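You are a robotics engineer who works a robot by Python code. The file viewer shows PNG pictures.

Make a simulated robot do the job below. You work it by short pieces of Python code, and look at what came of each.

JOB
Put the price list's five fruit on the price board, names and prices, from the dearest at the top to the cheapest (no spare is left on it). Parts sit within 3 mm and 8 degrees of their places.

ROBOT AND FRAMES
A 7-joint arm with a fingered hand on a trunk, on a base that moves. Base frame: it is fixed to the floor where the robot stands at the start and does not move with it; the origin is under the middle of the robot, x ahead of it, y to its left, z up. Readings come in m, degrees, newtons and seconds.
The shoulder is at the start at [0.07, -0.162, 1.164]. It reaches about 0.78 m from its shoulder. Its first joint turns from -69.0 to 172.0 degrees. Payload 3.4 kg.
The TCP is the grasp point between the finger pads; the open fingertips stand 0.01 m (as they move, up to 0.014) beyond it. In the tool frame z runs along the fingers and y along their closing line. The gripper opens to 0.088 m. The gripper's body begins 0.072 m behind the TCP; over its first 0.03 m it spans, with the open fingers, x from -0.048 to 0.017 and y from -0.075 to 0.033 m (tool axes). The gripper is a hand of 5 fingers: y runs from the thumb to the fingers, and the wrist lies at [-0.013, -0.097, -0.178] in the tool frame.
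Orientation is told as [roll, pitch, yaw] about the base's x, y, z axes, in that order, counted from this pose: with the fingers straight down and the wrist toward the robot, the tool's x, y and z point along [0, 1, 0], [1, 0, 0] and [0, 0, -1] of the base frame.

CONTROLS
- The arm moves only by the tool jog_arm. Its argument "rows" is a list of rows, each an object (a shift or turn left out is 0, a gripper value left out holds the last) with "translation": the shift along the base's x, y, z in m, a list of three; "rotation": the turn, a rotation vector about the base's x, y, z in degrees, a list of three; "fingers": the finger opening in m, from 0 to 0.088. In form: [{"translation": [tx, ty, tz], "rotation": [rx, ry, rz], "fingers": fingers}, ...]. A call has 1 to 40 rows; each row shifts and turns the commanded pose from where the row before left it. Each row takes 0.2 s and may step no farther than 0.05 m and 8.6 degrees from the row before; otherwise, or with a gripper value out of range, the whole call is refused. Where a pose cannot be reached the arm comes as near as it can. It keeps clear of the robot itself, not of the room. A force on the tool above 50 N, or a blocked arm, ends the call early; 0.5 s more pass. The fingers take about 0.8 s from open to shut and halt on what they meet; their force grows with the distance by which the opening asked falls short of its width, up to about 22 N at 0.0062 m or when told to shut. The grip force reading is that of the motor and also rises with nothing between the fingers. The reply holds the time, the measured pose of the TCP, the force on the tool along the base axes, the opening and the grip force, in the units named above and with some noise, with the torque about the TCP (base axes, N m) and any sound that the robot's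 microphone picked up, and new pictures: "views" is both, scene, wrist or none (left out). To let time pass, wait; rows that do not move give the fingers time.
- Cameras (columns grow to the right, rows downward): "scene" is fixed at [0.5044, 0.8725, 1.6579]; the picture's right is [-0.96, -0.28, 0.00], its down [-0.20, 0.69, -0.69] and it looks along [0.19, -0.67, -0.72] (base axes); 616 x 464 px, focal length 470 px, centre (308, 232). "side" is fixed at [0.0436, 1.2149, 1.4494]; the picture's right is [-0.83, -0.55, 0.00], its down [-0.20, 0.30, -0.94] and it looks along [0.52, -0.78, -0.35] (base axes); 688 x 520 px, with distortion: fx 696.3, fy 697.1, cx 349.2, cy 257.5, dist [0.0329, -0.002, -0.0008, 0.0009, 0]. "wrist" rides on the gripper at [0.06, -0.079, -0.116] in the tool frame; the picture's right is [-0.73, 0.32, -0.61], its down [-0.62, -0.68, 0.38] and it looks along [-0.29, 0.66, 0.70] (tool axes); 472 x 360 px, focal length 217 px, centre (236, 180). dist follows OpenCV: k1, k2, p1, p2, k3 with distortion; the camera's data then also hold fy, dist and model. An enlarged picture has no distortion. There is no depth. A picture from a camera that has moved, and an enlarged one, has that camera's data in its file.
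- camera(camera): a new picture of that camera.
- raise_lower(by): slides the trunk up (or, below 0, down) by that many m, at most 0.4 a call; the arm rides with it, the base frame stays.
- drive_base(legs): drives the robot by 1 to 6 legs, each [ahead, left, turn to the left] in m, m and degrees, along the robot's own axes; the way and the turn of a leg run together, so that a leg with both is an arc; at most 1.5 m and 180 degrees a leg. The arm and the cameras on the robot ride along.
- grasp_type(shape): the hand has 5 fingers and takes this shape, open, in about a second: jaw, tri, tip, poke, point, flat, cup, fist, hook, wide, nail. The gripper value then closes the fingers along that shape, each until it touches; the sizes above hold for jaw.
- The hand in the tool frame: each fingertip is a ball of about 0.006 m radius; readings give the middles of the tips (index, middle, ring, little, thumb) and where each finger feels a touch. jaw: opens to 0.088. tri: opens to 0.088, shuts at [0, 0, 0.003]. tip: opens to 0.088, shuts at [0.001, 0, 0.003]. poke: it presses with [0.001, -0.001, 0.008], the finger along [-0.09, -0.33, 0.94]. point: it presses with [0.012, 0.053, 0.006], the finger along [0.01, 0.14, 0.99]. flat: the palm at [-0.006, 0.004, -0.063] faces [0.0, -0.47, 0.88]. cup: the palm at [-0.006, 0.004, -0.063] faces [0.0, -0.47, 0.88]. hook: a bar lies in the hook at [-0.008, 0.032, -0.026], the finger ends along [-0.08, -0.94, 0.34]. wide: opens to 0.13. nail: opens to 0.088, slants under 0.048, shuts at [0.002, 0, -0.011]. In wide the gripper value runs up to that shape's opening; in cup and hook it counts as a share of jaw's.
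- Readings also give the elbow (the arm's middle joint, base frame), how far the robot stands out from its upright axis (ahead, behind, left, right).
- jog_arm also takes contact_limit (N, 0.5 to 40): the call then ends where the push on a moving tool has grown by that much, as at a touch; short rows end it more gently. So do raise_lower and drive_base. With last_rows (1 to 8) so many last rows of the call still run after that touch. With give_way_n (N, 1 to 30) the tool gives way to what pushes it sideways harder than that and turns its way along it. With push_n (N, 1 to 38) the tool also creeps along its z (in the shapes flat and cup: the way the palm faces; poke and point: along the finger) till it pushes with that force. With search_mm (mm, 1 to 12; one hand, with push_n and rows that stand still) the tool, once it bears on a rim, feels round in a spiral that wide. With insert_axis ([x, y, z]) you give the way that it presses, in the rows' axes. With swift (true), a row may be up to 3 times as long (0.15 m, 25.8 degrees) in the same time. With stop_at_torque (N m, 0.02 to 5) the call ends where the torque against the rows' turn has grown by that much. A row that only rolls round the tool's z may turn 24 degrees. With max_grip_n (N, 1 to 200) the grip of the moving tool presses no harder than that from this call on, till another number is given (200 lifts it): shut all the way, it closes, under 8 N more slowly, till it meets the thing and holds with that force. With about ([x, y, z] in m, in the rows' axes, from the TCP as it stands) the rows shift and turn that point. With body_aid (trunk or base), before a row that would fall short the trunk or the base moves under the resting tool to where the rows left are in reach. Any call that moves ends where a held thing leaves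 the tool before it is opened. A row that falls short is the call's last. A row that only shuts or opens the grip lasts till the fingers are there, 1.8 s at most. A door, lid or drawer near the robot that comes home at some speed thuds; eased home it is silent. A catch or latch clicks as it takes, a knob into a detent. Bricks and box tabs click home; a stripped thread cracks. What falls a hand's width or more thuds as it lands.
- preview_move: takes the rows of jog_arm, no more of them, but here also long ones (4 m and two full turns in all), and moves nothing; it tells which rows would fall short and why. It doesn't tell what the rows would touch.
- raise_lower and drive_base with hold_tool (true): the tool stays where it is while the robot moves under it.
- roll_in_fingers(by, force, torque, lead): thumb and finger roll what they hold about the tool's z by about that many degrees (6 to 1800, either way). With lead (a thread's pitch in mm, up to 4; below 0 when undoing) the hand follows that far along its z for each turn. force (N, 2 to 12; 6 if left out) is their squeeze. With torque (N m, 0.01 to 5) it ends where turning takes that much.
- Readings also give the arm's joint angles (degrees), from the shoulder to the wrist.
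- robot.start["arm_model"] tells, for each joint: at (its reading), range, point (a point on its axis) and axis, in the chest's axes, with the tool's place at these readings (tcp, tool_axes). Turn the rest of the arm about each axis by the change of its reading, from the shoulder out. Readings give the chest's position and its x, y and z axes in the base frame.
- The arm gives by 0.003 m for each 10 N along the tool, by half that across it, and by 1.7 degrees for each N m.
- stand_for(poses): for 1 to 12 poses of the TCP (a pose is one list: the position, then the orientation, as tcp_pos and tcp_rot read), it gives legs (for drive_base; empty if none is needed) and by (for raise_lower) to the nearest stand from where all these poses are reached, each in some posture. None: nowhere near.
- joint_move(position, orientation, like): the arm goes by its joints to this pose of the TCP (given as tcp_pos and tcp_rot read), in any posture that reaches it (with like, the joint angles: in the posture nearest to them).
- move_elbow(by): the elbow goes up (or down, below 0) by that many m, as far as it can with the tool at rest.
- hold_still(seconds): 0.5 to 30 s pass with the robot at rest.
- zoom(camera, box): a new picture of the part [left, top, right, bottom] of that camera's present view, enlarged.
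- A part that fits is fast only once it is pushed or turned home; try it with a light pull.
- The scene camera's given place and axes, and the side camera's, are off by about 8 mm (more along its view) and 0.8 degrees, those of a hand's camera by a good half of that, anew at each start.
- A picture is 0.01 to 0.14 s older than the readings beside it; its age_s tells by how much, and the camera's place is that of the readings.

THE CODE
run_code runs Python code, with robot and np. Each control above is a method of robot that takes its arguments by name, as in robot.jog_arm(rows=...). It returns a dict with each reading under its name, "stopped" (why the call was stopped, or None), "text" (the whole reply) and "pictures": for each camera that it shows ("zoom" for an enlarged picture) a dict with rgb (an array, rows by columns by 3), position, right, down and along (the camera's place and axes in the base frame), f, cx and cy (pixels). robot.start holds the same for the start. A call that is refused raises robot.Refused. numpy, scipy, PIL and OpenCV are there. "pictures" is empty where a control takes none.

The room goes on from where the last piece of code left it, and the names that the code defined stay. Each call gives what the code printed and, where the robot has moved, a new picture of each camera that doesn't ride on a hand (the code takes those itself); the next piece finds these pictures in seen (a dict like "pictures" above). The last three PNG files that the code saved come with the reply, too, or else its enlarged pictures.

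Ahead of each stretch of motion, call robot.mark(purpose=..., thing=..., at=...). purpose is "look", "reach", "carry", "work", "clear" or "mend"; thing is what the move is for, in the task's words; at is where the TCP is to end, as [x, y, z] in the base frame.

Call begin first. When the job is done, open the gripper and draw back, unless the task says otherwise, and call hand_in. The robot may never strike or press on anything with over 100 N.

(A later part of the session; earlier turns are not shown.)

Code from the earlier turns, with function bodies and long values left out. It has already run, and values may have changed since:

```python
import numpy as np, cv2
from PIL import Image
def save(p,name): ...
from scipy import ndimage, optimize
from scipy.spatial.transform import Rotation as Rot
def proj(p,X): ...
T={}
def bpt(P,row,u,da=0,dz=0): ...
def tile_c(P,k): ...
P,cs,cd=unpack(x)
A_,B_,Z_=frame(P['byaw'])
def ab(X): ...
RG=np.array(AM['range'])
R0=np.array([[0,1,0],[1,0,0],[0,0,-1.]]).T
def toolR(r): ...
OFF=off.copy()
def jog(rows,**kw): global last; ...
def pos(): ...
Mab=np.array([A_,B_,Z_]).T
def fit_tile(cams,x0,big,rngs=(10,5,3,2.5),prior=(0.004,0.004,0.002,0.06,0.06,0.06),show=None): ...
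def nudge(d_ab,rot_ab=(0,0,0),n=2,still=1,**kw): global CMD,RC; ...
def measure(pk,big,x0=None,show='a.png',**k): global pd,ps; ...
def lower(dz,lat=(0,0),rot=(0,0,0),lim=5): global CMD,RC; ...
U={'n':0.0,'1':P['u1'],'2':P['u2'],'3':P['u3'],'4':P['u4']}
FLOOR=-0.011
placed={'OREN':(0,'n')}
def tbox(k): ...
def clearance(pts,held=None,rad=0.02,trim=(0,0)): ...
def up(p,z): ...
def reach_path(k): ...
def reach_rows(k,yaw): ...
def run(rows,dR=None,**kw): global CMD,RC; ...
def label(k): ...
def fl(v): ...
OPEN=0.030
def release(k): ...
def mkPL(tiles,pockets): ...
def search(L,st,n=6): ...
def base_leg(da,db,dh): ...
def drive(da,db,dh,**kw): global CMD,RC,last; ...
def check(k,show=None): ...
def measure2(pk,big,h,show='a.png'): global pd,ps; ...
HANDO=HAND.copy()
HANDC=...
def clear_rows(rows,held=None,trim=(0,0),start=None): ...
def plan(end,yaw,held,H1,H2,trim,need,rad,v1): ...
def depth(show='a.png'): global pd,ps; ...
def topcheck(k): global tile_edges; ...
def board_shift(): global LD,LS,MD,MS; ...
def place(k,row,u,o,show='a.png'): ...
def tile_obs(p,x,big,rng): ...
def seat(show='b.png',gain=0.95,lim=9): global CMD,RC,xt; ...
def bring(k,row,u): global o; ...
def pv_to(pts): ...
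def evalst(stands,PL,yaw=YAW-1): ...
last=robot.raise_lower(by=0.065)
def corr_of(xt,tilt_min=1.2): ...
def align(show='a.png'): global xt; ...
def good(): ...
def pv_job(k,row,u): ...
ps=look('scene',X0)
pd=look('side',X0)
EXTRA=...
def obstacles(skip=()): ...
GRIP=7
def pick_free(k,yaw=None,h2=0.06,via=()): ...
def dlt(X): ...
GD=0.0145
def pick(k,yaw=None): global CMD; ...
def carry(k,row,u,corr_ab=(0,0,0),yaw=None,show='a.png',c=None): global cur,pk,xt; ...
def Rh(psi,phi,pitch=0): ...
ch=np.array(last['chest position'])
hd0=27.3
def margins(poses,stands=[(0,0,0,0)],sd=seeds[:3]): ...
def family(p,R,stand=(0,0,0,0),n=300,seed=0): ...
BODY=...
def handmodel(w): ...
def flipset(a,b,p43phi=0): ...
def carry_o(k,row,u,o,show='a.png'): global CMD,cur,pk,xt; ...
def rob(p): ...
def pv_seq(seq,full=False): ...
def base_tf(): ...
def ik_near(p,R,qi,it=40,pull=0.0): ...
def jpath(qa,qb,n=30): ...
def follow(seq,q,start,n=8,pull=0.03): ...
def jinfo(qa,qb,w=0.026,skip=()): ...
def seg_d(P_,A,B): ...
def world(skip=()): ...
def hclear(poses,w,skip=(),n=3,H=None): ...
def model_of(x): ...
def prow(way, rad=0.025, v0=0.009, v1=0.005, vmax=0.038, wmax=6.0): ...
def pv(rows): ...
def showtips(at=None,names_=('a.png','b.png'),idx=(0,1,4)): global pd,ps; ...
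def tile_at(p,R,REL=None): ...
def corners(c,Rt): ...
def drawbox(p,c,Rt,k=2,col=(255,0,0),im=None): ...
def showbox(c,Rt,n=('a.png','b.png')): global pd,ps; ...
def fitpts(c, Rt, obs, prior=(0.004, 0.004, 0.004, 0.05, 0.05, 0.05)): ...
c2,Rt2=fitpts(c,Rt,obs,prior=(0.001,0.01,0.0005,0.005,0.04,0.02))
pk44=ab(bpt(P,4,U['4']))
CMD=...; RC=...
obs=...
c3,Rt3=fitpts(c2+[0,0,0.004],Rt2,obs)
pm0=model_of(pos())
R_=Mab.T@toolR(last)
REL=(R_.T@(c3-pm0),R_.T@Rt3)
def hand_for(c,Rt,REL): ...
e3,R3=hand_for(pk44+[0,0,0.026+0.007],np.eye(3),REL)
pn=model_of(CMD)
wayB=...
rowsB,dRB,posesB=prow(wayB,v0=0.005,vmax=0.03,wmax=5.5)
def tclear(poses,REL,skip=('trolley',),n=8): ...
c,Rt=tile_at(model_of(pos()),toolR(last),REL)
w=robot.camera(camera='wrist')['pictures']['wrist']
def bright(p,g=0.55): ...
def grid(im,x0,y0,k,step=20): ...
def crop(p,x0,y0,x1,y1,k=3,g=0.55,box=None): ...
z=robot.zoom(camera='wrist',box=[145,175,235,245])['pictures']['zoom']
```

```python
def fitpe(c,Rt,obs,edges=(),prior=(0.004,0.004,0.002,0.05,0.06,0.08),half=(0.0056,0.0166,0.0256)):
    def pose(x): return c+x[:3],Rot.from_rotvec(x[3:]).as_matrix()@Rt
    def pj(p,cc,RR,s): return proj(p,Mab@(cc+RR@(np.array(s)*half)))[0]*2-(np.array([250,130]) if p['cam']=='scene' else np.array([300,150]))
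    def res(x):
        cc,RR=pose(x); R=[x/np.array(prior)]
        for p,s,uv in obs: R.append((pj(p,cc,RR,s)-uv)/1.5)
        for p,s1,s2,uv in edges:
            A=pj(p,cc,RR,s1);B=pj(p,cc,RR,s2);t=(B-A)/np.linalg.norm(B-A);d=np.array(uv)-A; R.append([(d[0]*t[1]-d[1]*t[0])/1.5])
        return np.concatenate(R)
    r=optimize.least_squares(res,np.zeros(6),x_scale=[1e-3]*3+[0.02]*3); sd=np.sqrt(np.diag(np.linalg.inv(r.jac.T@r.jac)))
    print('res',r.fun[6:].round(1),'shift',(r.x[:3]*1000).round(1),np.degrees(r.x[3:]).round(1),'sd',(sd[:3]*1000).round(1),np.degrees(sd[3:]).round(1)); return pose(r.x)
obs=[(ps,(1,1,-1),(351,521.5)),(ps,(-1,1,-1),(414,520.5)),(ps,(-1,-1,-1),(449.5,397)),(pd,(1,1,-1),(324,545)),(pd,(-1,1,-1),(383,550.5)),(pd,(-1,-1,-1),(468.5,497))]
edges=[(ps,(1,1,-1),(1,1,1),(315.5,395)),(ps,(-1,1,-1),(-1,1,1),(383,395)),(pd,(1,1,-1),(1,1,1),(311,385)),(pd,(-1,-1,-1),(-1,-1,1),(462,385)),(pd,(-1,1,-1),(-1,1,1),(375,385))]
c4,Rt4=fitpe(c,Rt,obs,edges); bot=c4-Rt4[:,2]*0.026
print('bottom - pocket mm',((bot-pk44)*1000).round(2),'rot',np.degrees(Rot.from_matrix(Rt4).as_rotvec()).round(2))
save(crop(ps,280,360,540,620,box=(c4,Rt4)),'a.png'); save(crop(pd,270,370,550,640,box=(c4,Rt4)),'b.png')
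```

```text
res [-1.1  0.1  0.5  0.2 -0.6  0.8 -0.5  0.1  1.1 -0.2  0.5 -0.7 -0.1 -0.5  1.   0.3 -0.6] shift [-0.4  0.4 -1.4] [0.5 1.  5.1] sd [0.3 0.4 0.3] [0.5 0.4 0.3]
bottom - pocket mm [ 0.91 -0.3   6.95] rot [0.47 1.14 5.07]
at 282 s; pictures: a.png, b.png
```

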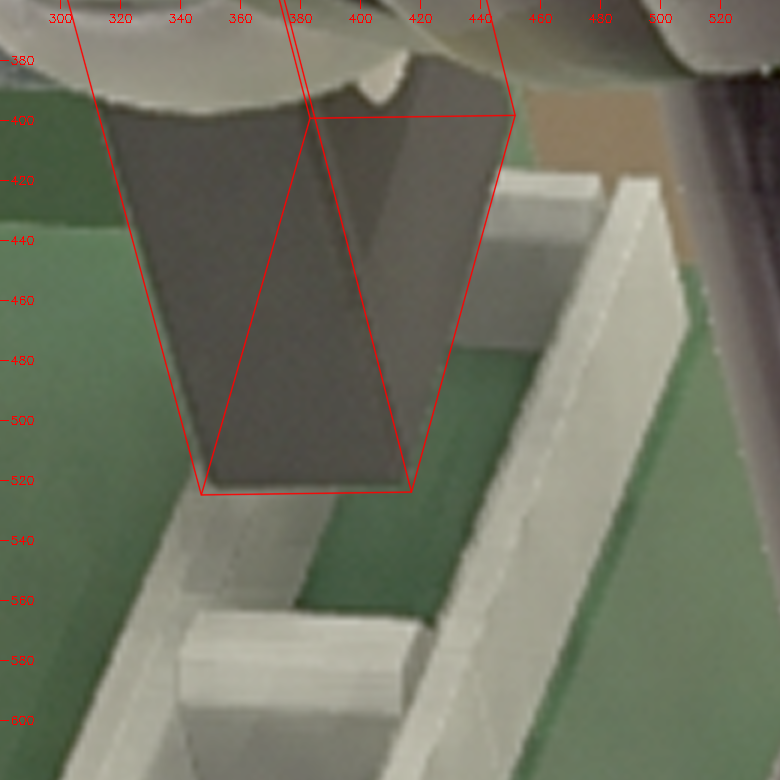

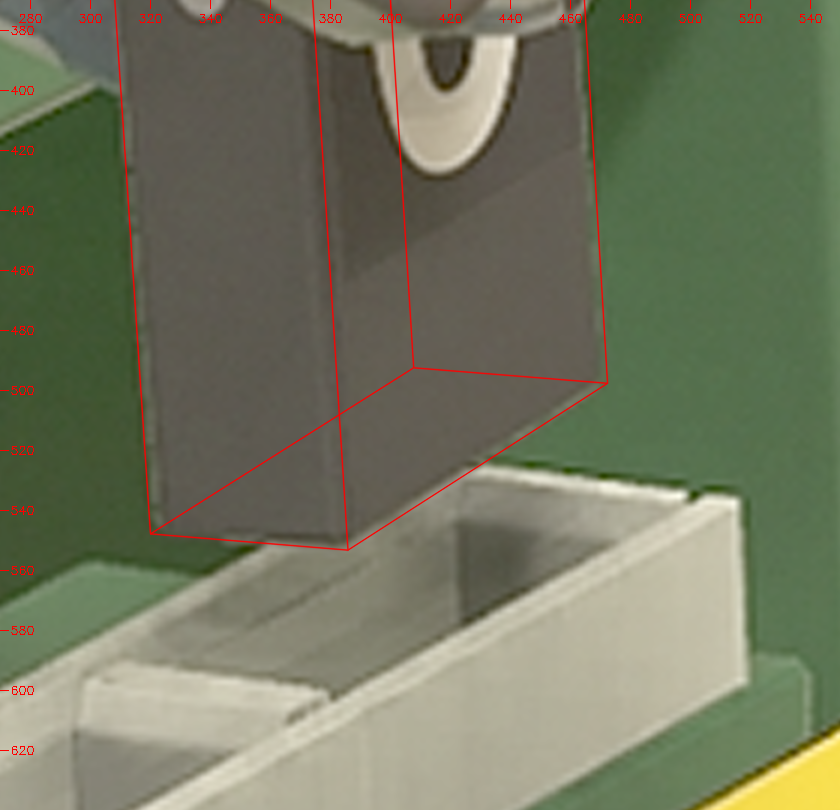

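```python
def lower_to(cm,Rtm,cgoal,Rgoal,h,lim=9,gain=0.95,go=True,first=0.0045):
    # cm,Rtm measured tile pose; goal pose of the tile; h = total descent; corrections are made in the first part
    pm=model_of(pos()); w=Rot.from_matrix(Rgoal@Rtm.T); r_=pm-cm
    d=(cgoal+w.apply(r_))-pm; wv=np.degrees(w.as_rotvec()); rows=[]
    for a,dz in zip((0.55,0.45,0.0),(0.35,0.35,0.3)): rows.append(dict(translation=fl(Mab@np.r_[d[:2]*gain*a,-first*dz]),rotation=fl(Mab@wv*a)))
    wts=np.array([0.8,1.1,1.2,0.7]); wts/=wts.sum(); rows+=[dict(translation=[0,0,float((d[2]+first-0.0002)*a)]) for a in wts]
    print('d mm',(d*1000).round(2),'w',wv.round(2)); t=pv(rows); print(t)
    return rows,Rot.from_rotvec(np.radians(Mab@wv)).as_matrix(),t
cg=pk44+[0,0,FLOOR+0.026]
rows,dR,t=lower_to(c4,Rt4,cg,np.eye(3),0); assert t.startswith('every')
pm0=model_of(pos()); R_=Mab.T@toolR(last); REL=(R_.T@(c4-pm0),R_.T@Rt4)
r=run(rows,dR,contact_limit=9)
if r['stopped']: CMD[2]=pos()[2]-0.001
c,Rt=tile_at(model_of(pos()),toolR(last),REL); print(((c-cg)*1000).round(1)); showbox(cg,np.eye(3))
z=robot.zoom(camera='wrist',box=[145,175,235,245])['pictures']['zoom']; save(bright(z),'w.png')
```

```text
d mm [ -1.14   0.41 -17.95] w [-0.47 -1.14 -5.07]
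every row is in reach
t 283.4 ab [0.9714 0.0293 1.0526] rot [-45.0, -2.2, 5.1] F [0.6, 0.7, -0.5] Tq [-0.02, -0.03, -0.01] w 0.0090 g 6.0 q [  99   32 -128   48 -122   67 -140] stop None
   meas-cmd mm [1.1 0.5 2. ] tips [[0.0071, 0.0086, 0.0029], [-0.0076, 0.0107, 0.0028], [0.0005, -0.0118, 0.0023]]
[-0.8  1.2  0.5]
at 283 s; pictures: scene, side, a.png, b.png, w.png
```

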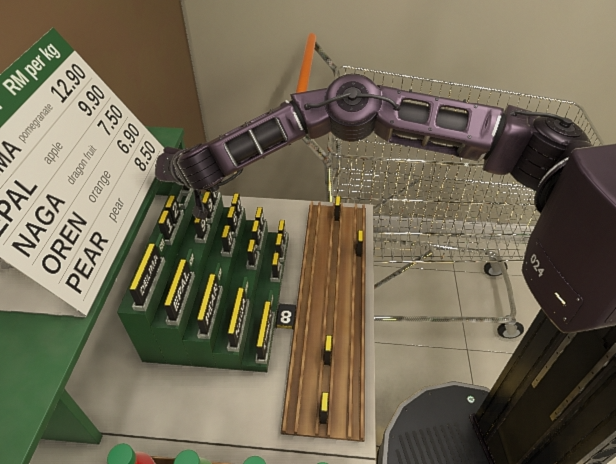

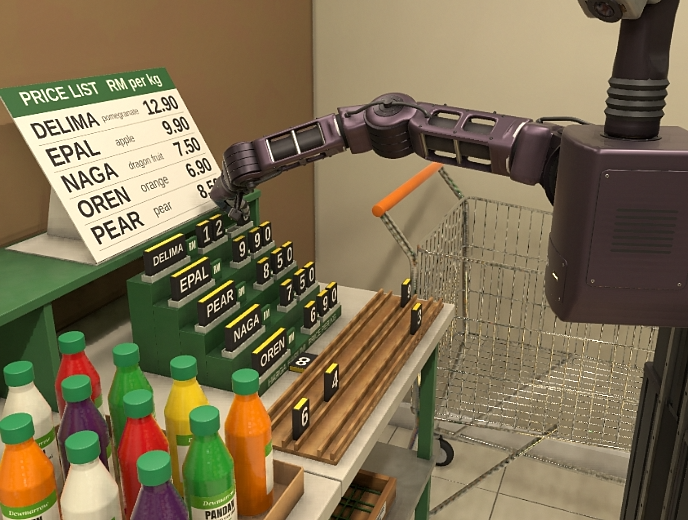

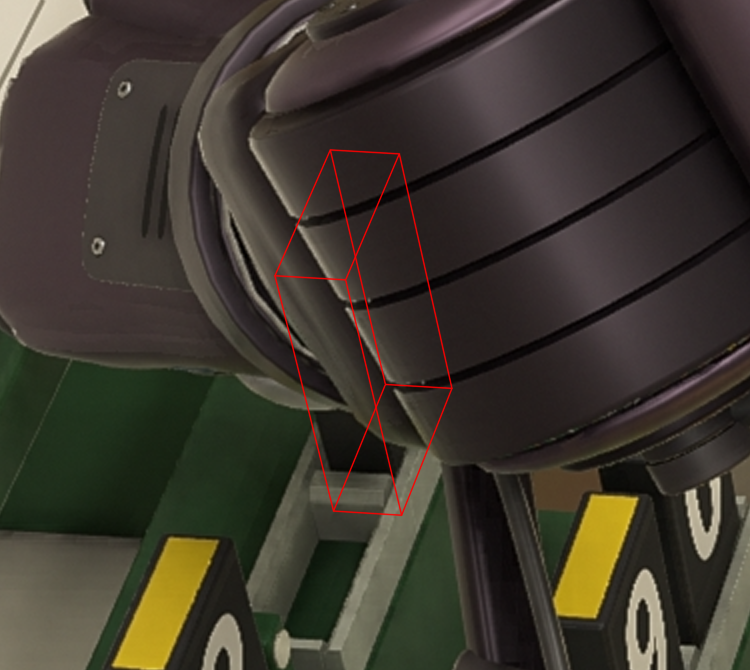

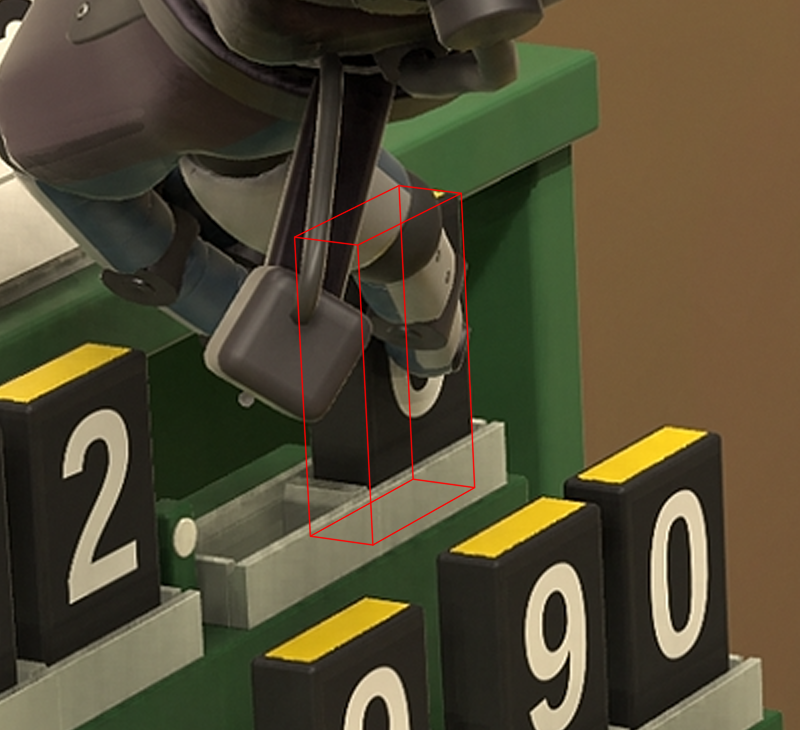

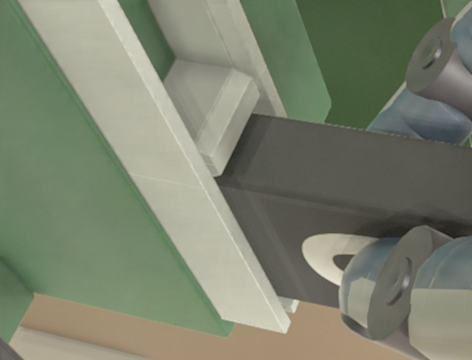

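```python
T['F0']=T.get('F0',None)
print(T['M0'],T['F1'], OPEN)
```

```text
{'s': array([[1376.2545,  240.6143],
       [1355.5774,  239.1598],
       [1358.9686,  188.7815],
       [1379.673 ,  189.1224]]), 'd': array([[1716.8367,  446.6386],
       [1693.8877,  443.0638],
       [1721.2754,  411.9317],
       [1743.669 ,  415.4236]]), 'ch': '9'} {'s': array([[1515.5423,  347.8135],
       [1493.7054,  346.7102],
       [1495.036 ,  291.3352],
       [1516.3018,  292.1541]]), 'd': array([[1828.0919,  532.8145],
       [1803.5982,  528.9452],
       [1829.8433,  495.2507],
       [1854.5778,  498.1038]]), 'ch': '9'} 0.03
at 283 s; pictures: none, as the robot has not moved
```

```python
T['F0']={'ch':'0'}; placed['F0']=(4,'4')
k='M0'; gM=model_of(tile_c(P,k)-OFF-[0,0,GD]+A_*0.0018-dlt(tile_c(P,k))); print(gM, topcheck('M0'))
pn=model_of(CMD); Rg=Rh(-1,0)
for nm,way in dict(a=[((pn[0]-0.001,pn[1]+0.012,pn[2]+0.06),RC),((0.85,0.0,1.12),Rh(-2,-22)),((0.69,-0.07,1.02),Rh(-1,-2)),((gM[0],gM[1],gM[2]+0.06),Rg),(tuple(gM),Rg)],
                   b=[((pn[0]-0.001,pn[1]+0.012,pn[2]+0.06),RC),((0.85,0.0,1.11),Rh(-2,-15)),((gM[0],gM[1],gM[2]+0.085),Rg),(tuple(gM),Rg)]).items():
    rows,dR,poses=prow(way,rad=0.028,v0=0.008,v1=0.005,vmax=0.042); print(nm,len(rows),pv(rows)); print(hclear(poses,0.024,skip=('trolley',),n=6))
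```

```text
[ 0.6685 -0.0807  0.8918] [-0.1  0.  -0.  -0.1 53. ]
a 17 every row is in reach
[(3.7, 'M0', 2, 145), (4.9, 'F0', 1, 4), (9.9, 'shelf', 6, 0), (13.1, 'rim4', 0, 0), (21.3, 'rail1-1', 2, 150), (21.6, 'rail1+1', 1, 150)]
b 18 every row is in reach
[(3.7, 'M0', 2, 145), (4.9, 'F0', 1, 4), (9.9, 'shelf', 6, 0), (13.1, 'rim4', 0, 0), (21.3, 'rail1-1', 2, 150), (21.6, 'rail1+1', 1, 150)]
at 283 s; pictures: scene, side, 627_zoom.png, 628_zoom.png
```

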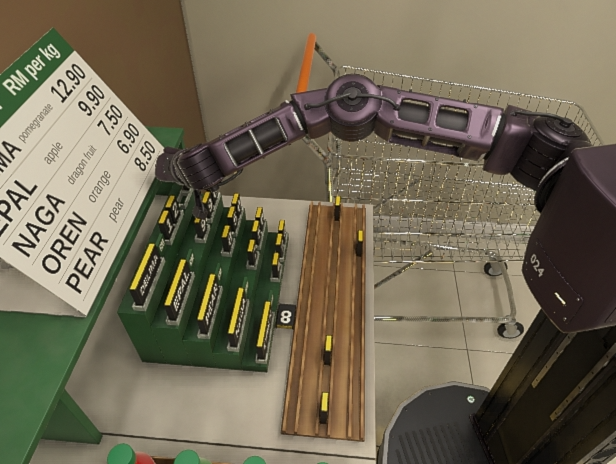

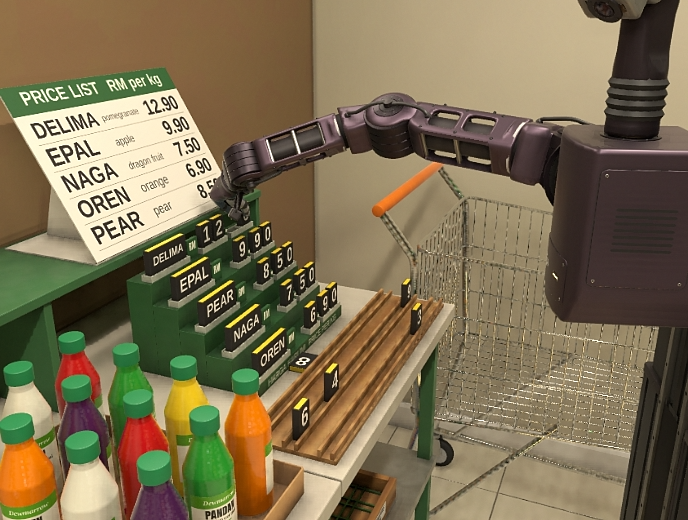

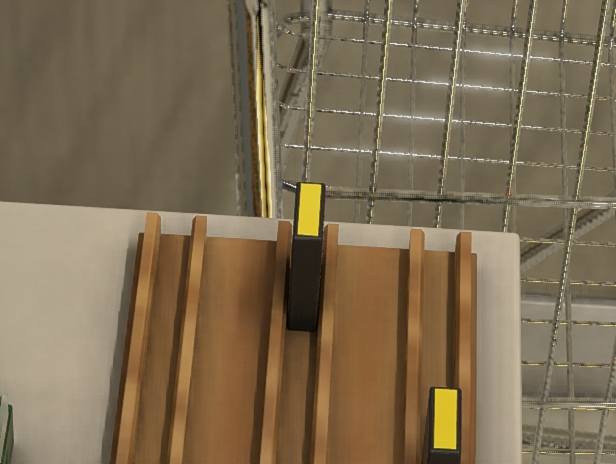

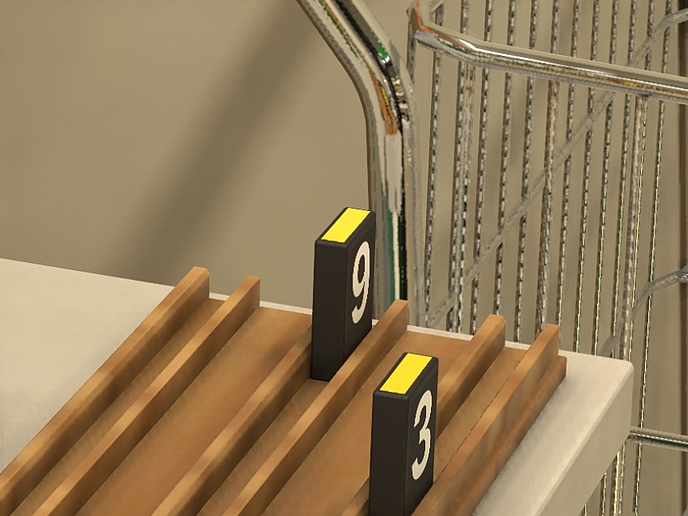

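```python
way=[((pn[0]-0.001,pn[1]+0.012,pn[2]+0.06),RC),((0.85,0.0,1.11),Rh(-2,-15)),((gM[0],gM[1],gM[2]+0.085),Rg),(tuple(gM),Rg)]
rows,dR,poses=prow(way,rad=0.028,v0=0.007,v1=0.005,vmax=0.042); rows[0]['fingers']=0.021; rows[5]['fingers']=OPEN
t=pv(rows); assert t.startswith('every')
robot.mark(purpose='clear',thing='digit tile 0',at=fl(CMD)); jog([dict(fingers=0.018)])
robot.mark(purpose='reach',thing=label('M0'),at=fl(rob(gM)))
r=run(rows+[dict(fingers=0.0)],dR,max_grip_n=GRIP)
print(last['touch'])
print('F0',topcheck('F0')); o=topcheck('M0'); print('M0',o)
c=ab(tile_c(P,'M0'))-[0,0,0.026]; showbox(c,np.eye(3))
```

```text
t 284.7 ab [0.9713 0.029  1.0526] rot [-45.0, -2.2, 5.1] F [0.9, -0.4, 0.4] Tq [0.0, -0.01, -0.01] w 0.0163 g 0.0 q [  99   32 -128   48 -122   67 -140] stop None
t 290.7 ab [ 0.6579 -0.0837  0.895 ] rot [-0.3, 0.0, 10.2] F [-0.6, -0.7, 2.2] Tq [0.0, 0.0, 0.02] w 0.0062 g 7.0 q [ 105  112 -133  117 -137   37 -134] stop None
   meas-cmd mm [ 0.  -0.2 -0.9] tips [[0.0072, 0.0088, 0.004], [-0.0082, 0.0103, 0.0032], [-0.0004, -0.0115, 0.0029]]
[[0.0088, 0.0047, 0.0038], [-0.0085, 0.0061, 0.0025], None, None, [0.0003, -0.0076, 0.003]]
F0 [-0.5 -0.3 -0.  -0.1 60. ]
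M0 [ 0.6  0.2 -0.   1.9 56. ]
at 291 s; pictures: scene, side, a.png, b.png
```

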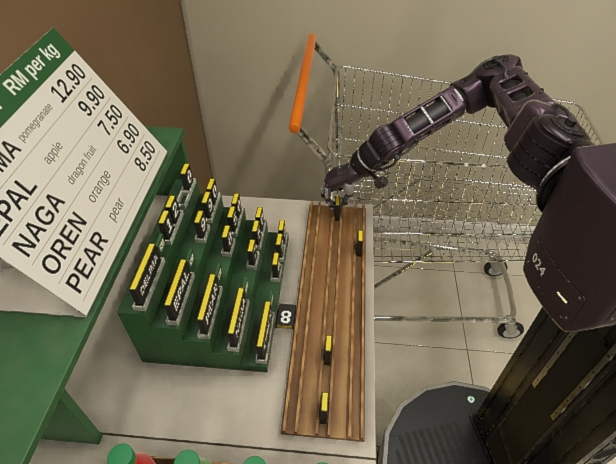

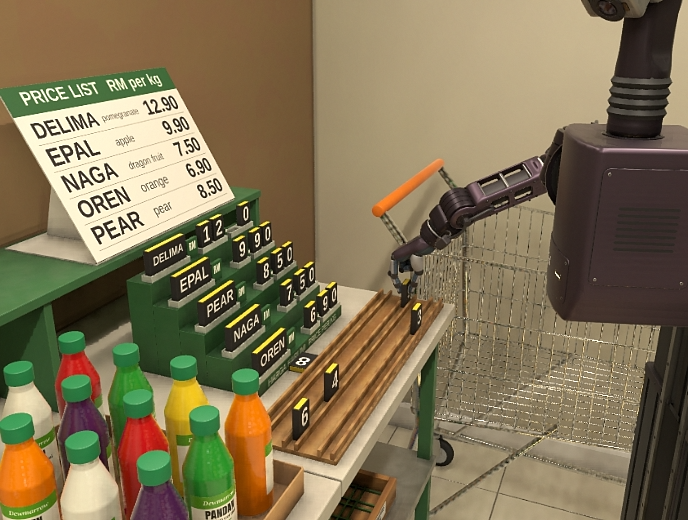

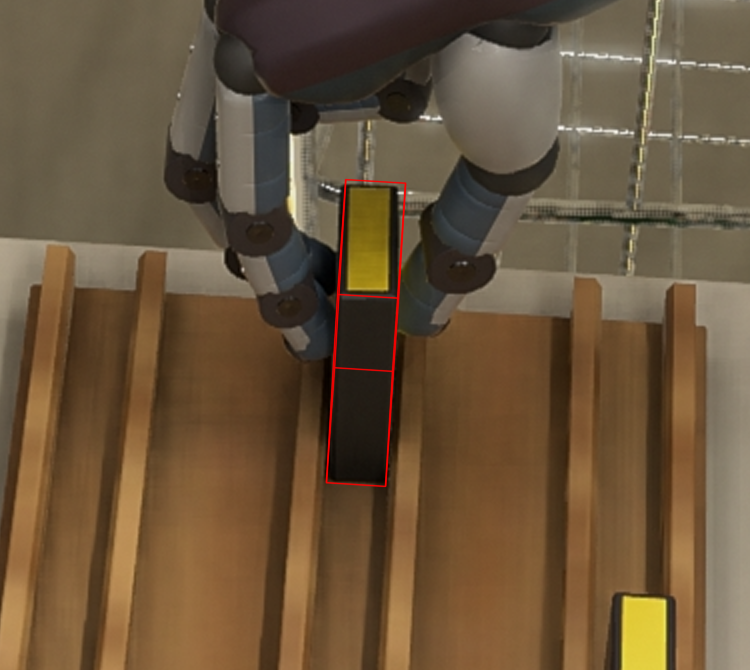

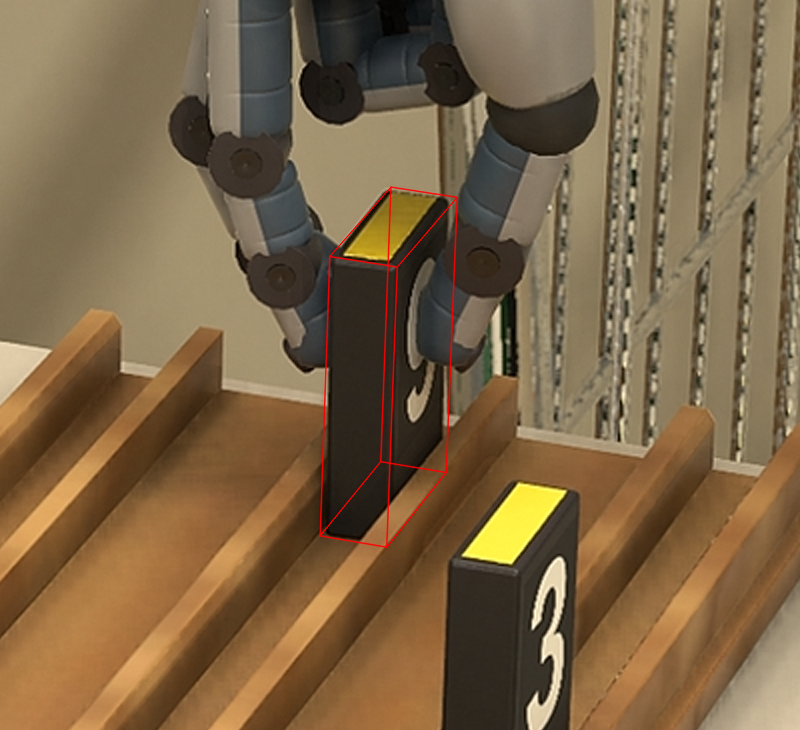

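```python
xt=carry_o('M0',4,'3',o); print(good(), last['touch'])
```

```text
plan h 0.070 0.075 rows 16 [(4.8, 'tile', 'F0'), (17.7, 'hand', 'F0'), (24.7, 'tile', 'M8')]
Traceback (most recent call last):
  File "code117", line 1, in <module>
    xt=carry_o('M0',4,'3',o); print(good(), last['touch'])
  File "code83", line 11, in carry_o
    try: rows,dR=plan(end,yaw,k,np.arange(H1MIN,0.2,0.01),np.arange(0.035,0.08,0.01),(0.012,0.02),9,[0.028,0.02],0.003)
                 ~~~~^^^^^^^^^^^^^^^^^^^^^^^^^^^^^^^^^^^^^^^^^^^^^^^^^^^^^^^^^^^^^^^^^^^^^^^^^^^^^^^^^^^^^^^^^^^^^^^^^^
  File "code38", line 32, in plan
    if best[1][0][0]<need-2: raise RuntimeError('clearance')
                             ^^^^^^^^^^^^^^^^^^^^^^^^^^^^^^^
RuntimeError: clearance
at 291 s; pictures: none, as the robot has not moved
```

```python
k='M0'; cM=ab(tile_c(P,k))-[0,0,0.026]+o[:3]/1000*[0.5,1,1]; RtM=Rot.from_euler('z',o[3],degrees=True).as_matrix()
pm0=model_of(pos()); R_=Mab.T@toolR(last); REL=(R_.T@(cM-pm0),R_.T@RtM)
pk=bpt(P,4,U['3']); pk43=ab(pk)
e4,R4=hand_for(pk43+[0,0,0.026+0.0055],np.eye(3),REL); print(e4,Rot.from_matrix(Mab.T@R4@R0.T).as_euler('xyz',degrees=True))
R4=Rh(-2.5,0); e4=e4-[0.0008,0,0]
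pn=model_of(CMD)
way=[((pn[0],pn[1],pn[2]+0.10),RC),((0.85,0.045,1.125),R4),((e4[0],e4[1],e4[2]+0.06),R4),(tuple(e4),R4)]
rows,dR,poses=prow(way,rad=0.025,v0=0.007,v1=0.004,vmax=0.036); print(len(rows),pv(rows)); print(hclear(poses[10:],0.012,skip=('trolley','M0'),n=5)); print(tclear(poses[10:],REL,skip=('trolley','M0')))
```

```text
[0.9811 0.0682 1.0654] [-0.3     0.     -3.0462]
18 every row is in reach
[(11.1, 'F0', 1, 140), (25.6, 'shelf', 4, 140), (27.4, 'sign', 7, 140), (27.8, 'M8', 0, 140), (29.4, 'dot4', 0, 140)]
[(5.6, 'rim4', 140), (6.2, 'dot4', 139), (7.9, 'F0', 137), (16.6, 'step4', 140), (21.8, 'M8', 130), (28.6, 'rail1+1', 0), (28.6, 'rail1-1', 0), (35.0, 'F1', 140)]
at 291 s; pictures: scene, side
```

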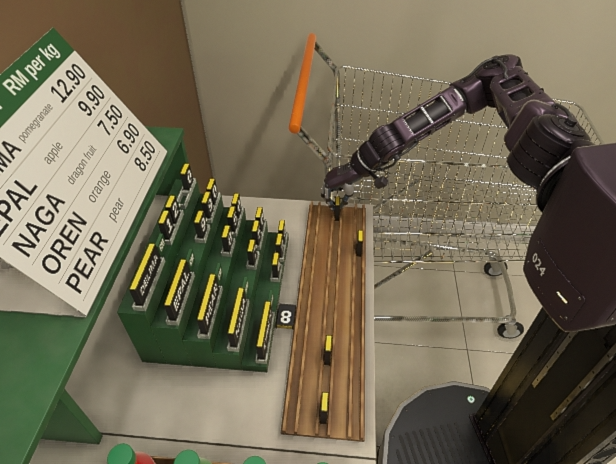

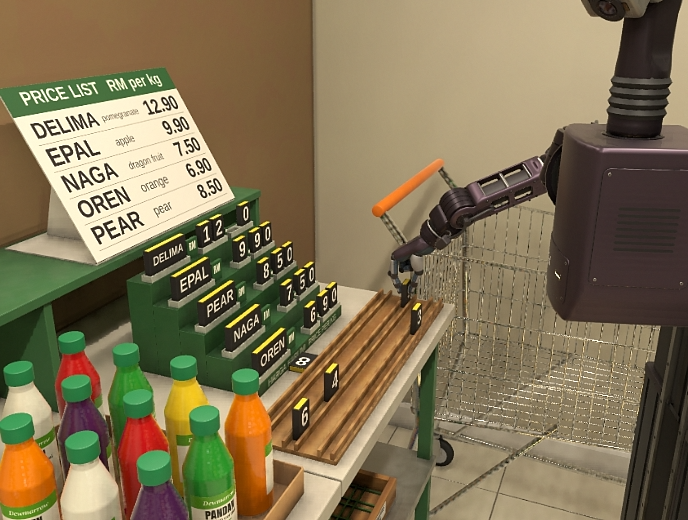

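```python
cur=('M0',4,'3')
robot.mark(purpose='carry',thing=label('M0'),at=fl(rob(e4-[0,0,0.0165])))
r=run(rows+[dict(translation=[0,0,0])],dR)
xt=measure2(pk,False,0.0055,'a.png'); print(good(), last['touch'])
```

```text
t 295.7 ab [0.9724 0.065  1.0704] rot [-0.2, -0.1, 9.0] F [0.4, 0.9, -0.3] Tq [0.01, -0.01, -0.02] w 0.0068 g 6.6 q [  96   47  -97   51 -101   56 -153] stop None
   meas-cmd mm [1.3 1.1 0.9] tips [[0.0072, 0.0088, 0.004], [-0.0082, 0.0103, 0.0032], [-0.0004, -0.0115, 0.0029]]
   tile-pocket mm [ 1.38 -0.39  6.5 ] rot [0.41 0.43 0.8 ] sd [0.14 0.17 0.08] [0.16 0.16 0.24] n 88
True [[0.0082, 0.0046, 0.0049], [-0.0073, 0.0065, 0.0024], None, None, [0.0004, -0.0057, 0.0033]]
at 296 s; pictures: scene, side, a.png
```

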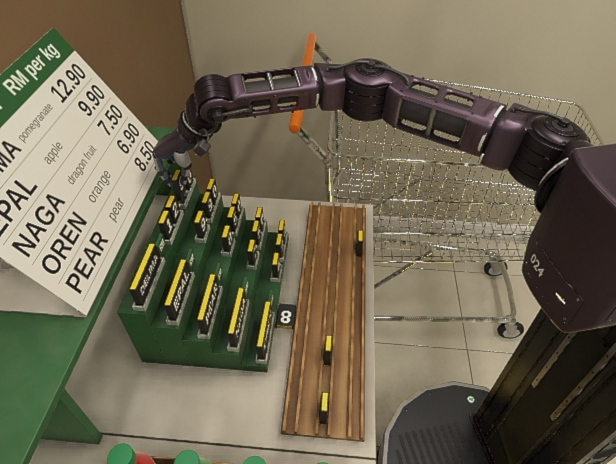

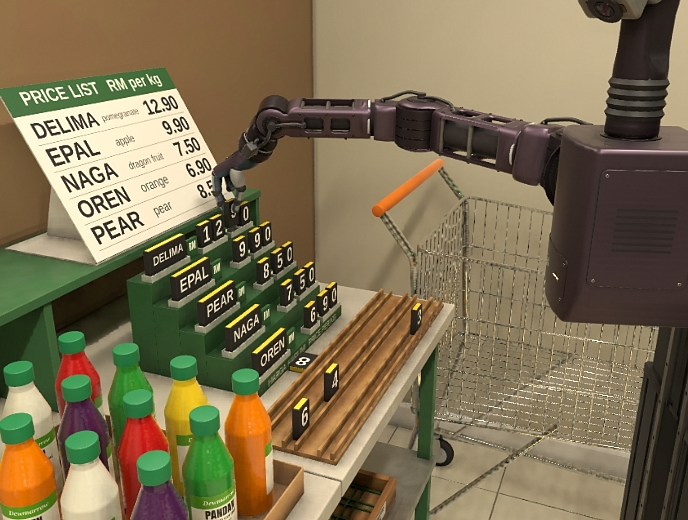

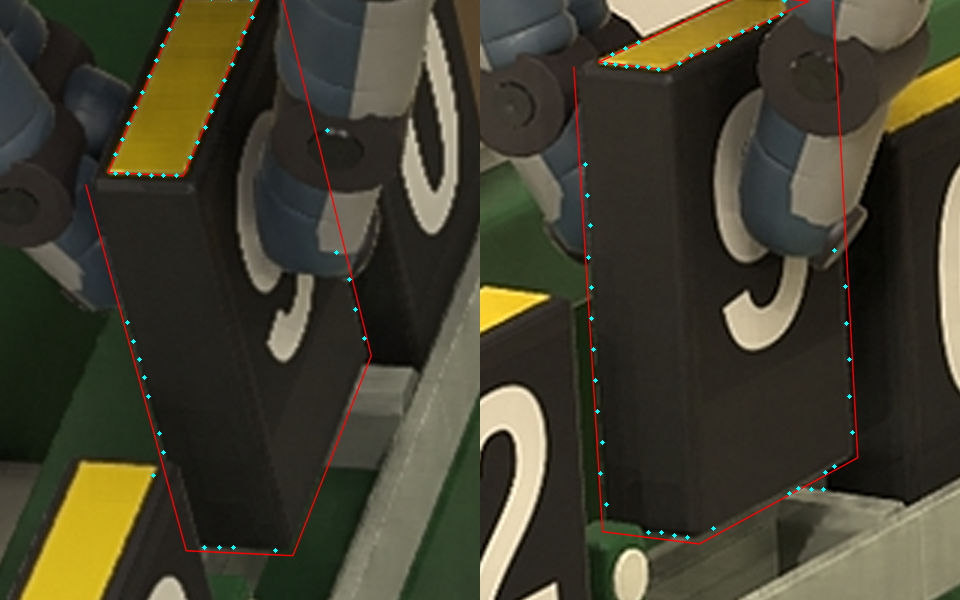

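```python
print(seat())
```

```text
seat [-1.    0.68  0.  ] [0. 0. 0.]
t 297.4 ab [0.9694 0.0636 1.0535] rot [-0.2, -0.1, 9.0] F [-0.3, 0.8, 1.3] Tq [0.0, 0.0, 0.0] w 0.0054 g 6.7 q [  94   48  -97   52 -102   54 -152] stop None
   meas-cmd mm [-0.8 -0.9  1.7] tips [[0.0072, 0.0086, 0.0043], [-0.0082, 0.0103, 0.0032], [-0.0004, -0.0115, 0.0029]]
   seated? mm [ -0.21  -0.48 -10.91] rot [ 0.77 -0.35 -0.01] n 69
True
at 297 s; pictures: scene, side, b.png
```

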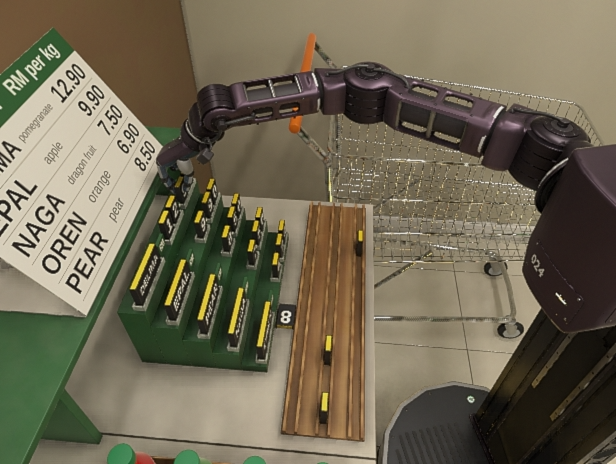

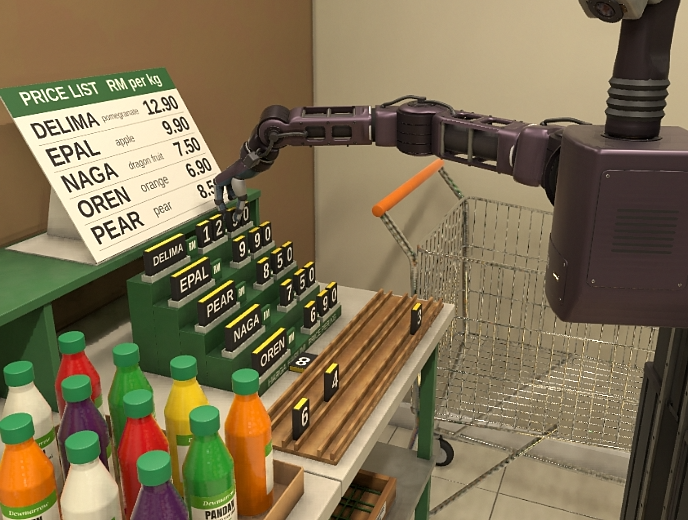

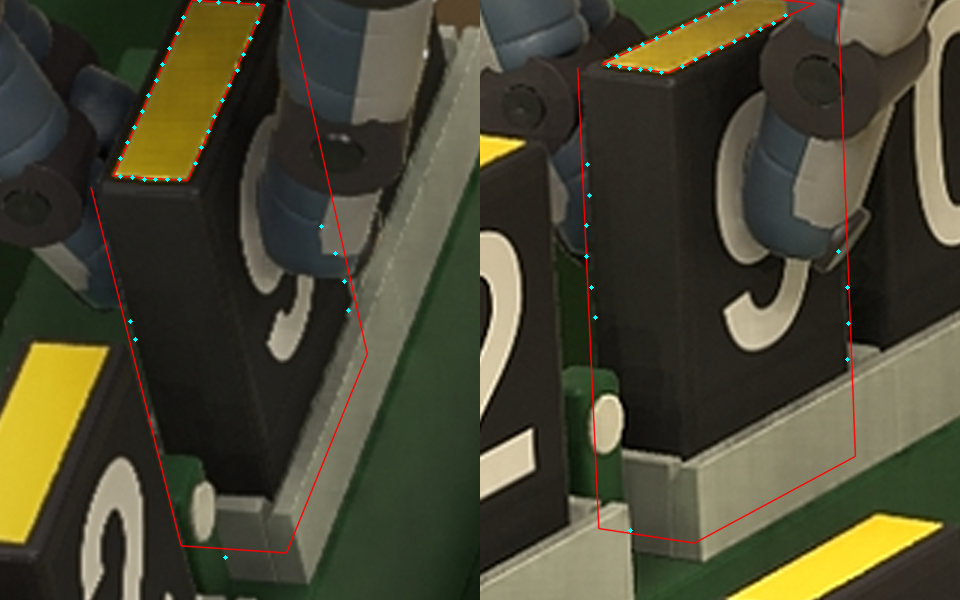

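```python
placed['M0']=(4,'3')
print(RG); print(HANDC.round(3)); print(HANDO.round(3)); print(BODY.round(3)); print(hd0,ab(ch),last['chest position'],last['robot x, y, heading'])
c8=np.array([0.757,0.213,0.853]); Rt8=np.array([[0,0,-1],[-1,0,0],[0,1,0]]).T.astype(float); print(np.linalg.det(Rt8)); showbox(c8,Rt8)
```

```text
[[ -66.  170.]
 [ -23.  147.]
 [-147.  147.]
 [   2.  144.]
 [-164.  164.]
 [ -81.   81.]
 [-172.  172.]]
[[ 0.007  0.007  0.003  0.006]
 [-0.008  0.007  0.003  0.006]
 [ 0.    -0.013  0.002  0.006]
 [ 0.007  0.016 -0.007  0.006]
 [-0.008  0.02  -0.005  0.006]
 [ 0.    -0.021 -0.011  0.007]
 [ 0.007  0.026 -0.025  0.007]
 [-0.008  0.034 -0.022  0.007]
 [-0.021  0.022 -0.029  0.006]
 [-0.021  0.    -0.032  0.006]
 [-0.032  0.015 -0.036  0.006]
 [ 0.    -0.031 -0.038  0.011]
 [ 0.06  -0.079 -0.116  0.025]]
[[ 0.007  0.021  0.003  0.006]
 [-0.008  0.021  0.003  0.006]
 [ 0.    -0.021  0.002  0.006]
 [ 0.007  0.03  -0.008  0.006]
 [-0.008  0.034 -0.006  0.006]
 [ 0.    -0.029 -0.012  0.007]
 [ 0.007  0.036 -0.028  0.007]
 [-0.008  0.043 -0.026  0.007]
 [-0.021  0.022 -0.029  0.006]
 [-0.021  0.    -0.032  0.006]
 [-0.032  0.015 -0.036  0.006]
 [ 0.    -0.037 -0.04   0.011]
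 [ 0.06  -0.079 -0.116  0.025]]
[[ 0.008  0.028 -0.058  0.009]
 [-0.008  0.032 -0.058  0.009]
 [-0.024  0.028 -0.058  0.009]
 [-0.038  0.022 -0.058  0.009]
 [ 0.008  0.03  -0.043  0.008]
 [-0.008  0.035 -0.043  0.008]
 [ 0.004  0.    -0.078  0.014]
 [-0.035  0.    -0.078  0.014]
 [ 0.003 -0.03  -0.09   0.016]
 [-0.03  -0.03  -0.09   0.018]
 [ 0.    -0.033 -0.055  0.014]
 [-0.013 -0.058 -0.115  0.034]
 [-0.013 -0.078 -0.147  0.04 ]
 [-0.013 -0.097 -0.178  0.05 ]
 [ 0.062 -0.085 -0.122  0.022]
 [ 0.035 -0.08  -0.13   0.012]
 [-0.032  0.    -0.04   0.006]
 [-0.021  0.011 -0.031  0.006]]
27.3 [0.2287 0.2689 1.2287] [0.1708, 0.3084, 1.2257] [0.1684, 0.3046, 27.2]
1.0
at 297 s; pictures: a.png, b.png
```

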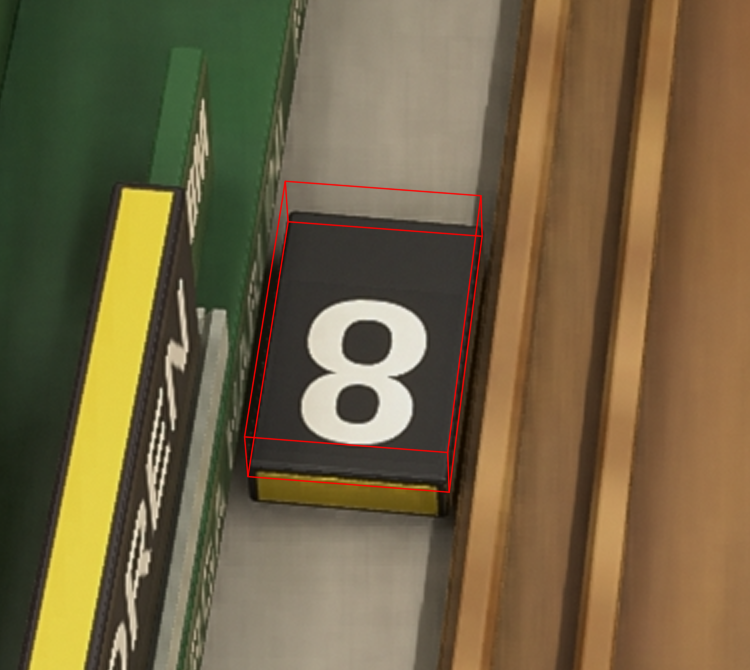

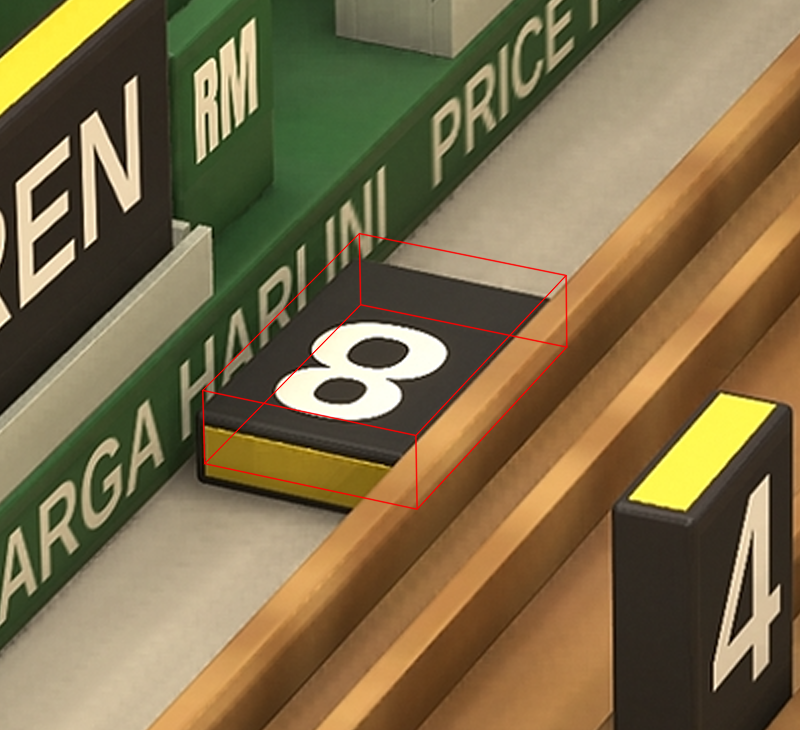

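```python
save(crop(ps,210,180,530,540,k=3,g=0.6),'a.png'); save(crop(pd,170,230,590,550,k=3,g=0.6),'b.png')
```

```text
at 297 s; pictures: a.png, b.png
```

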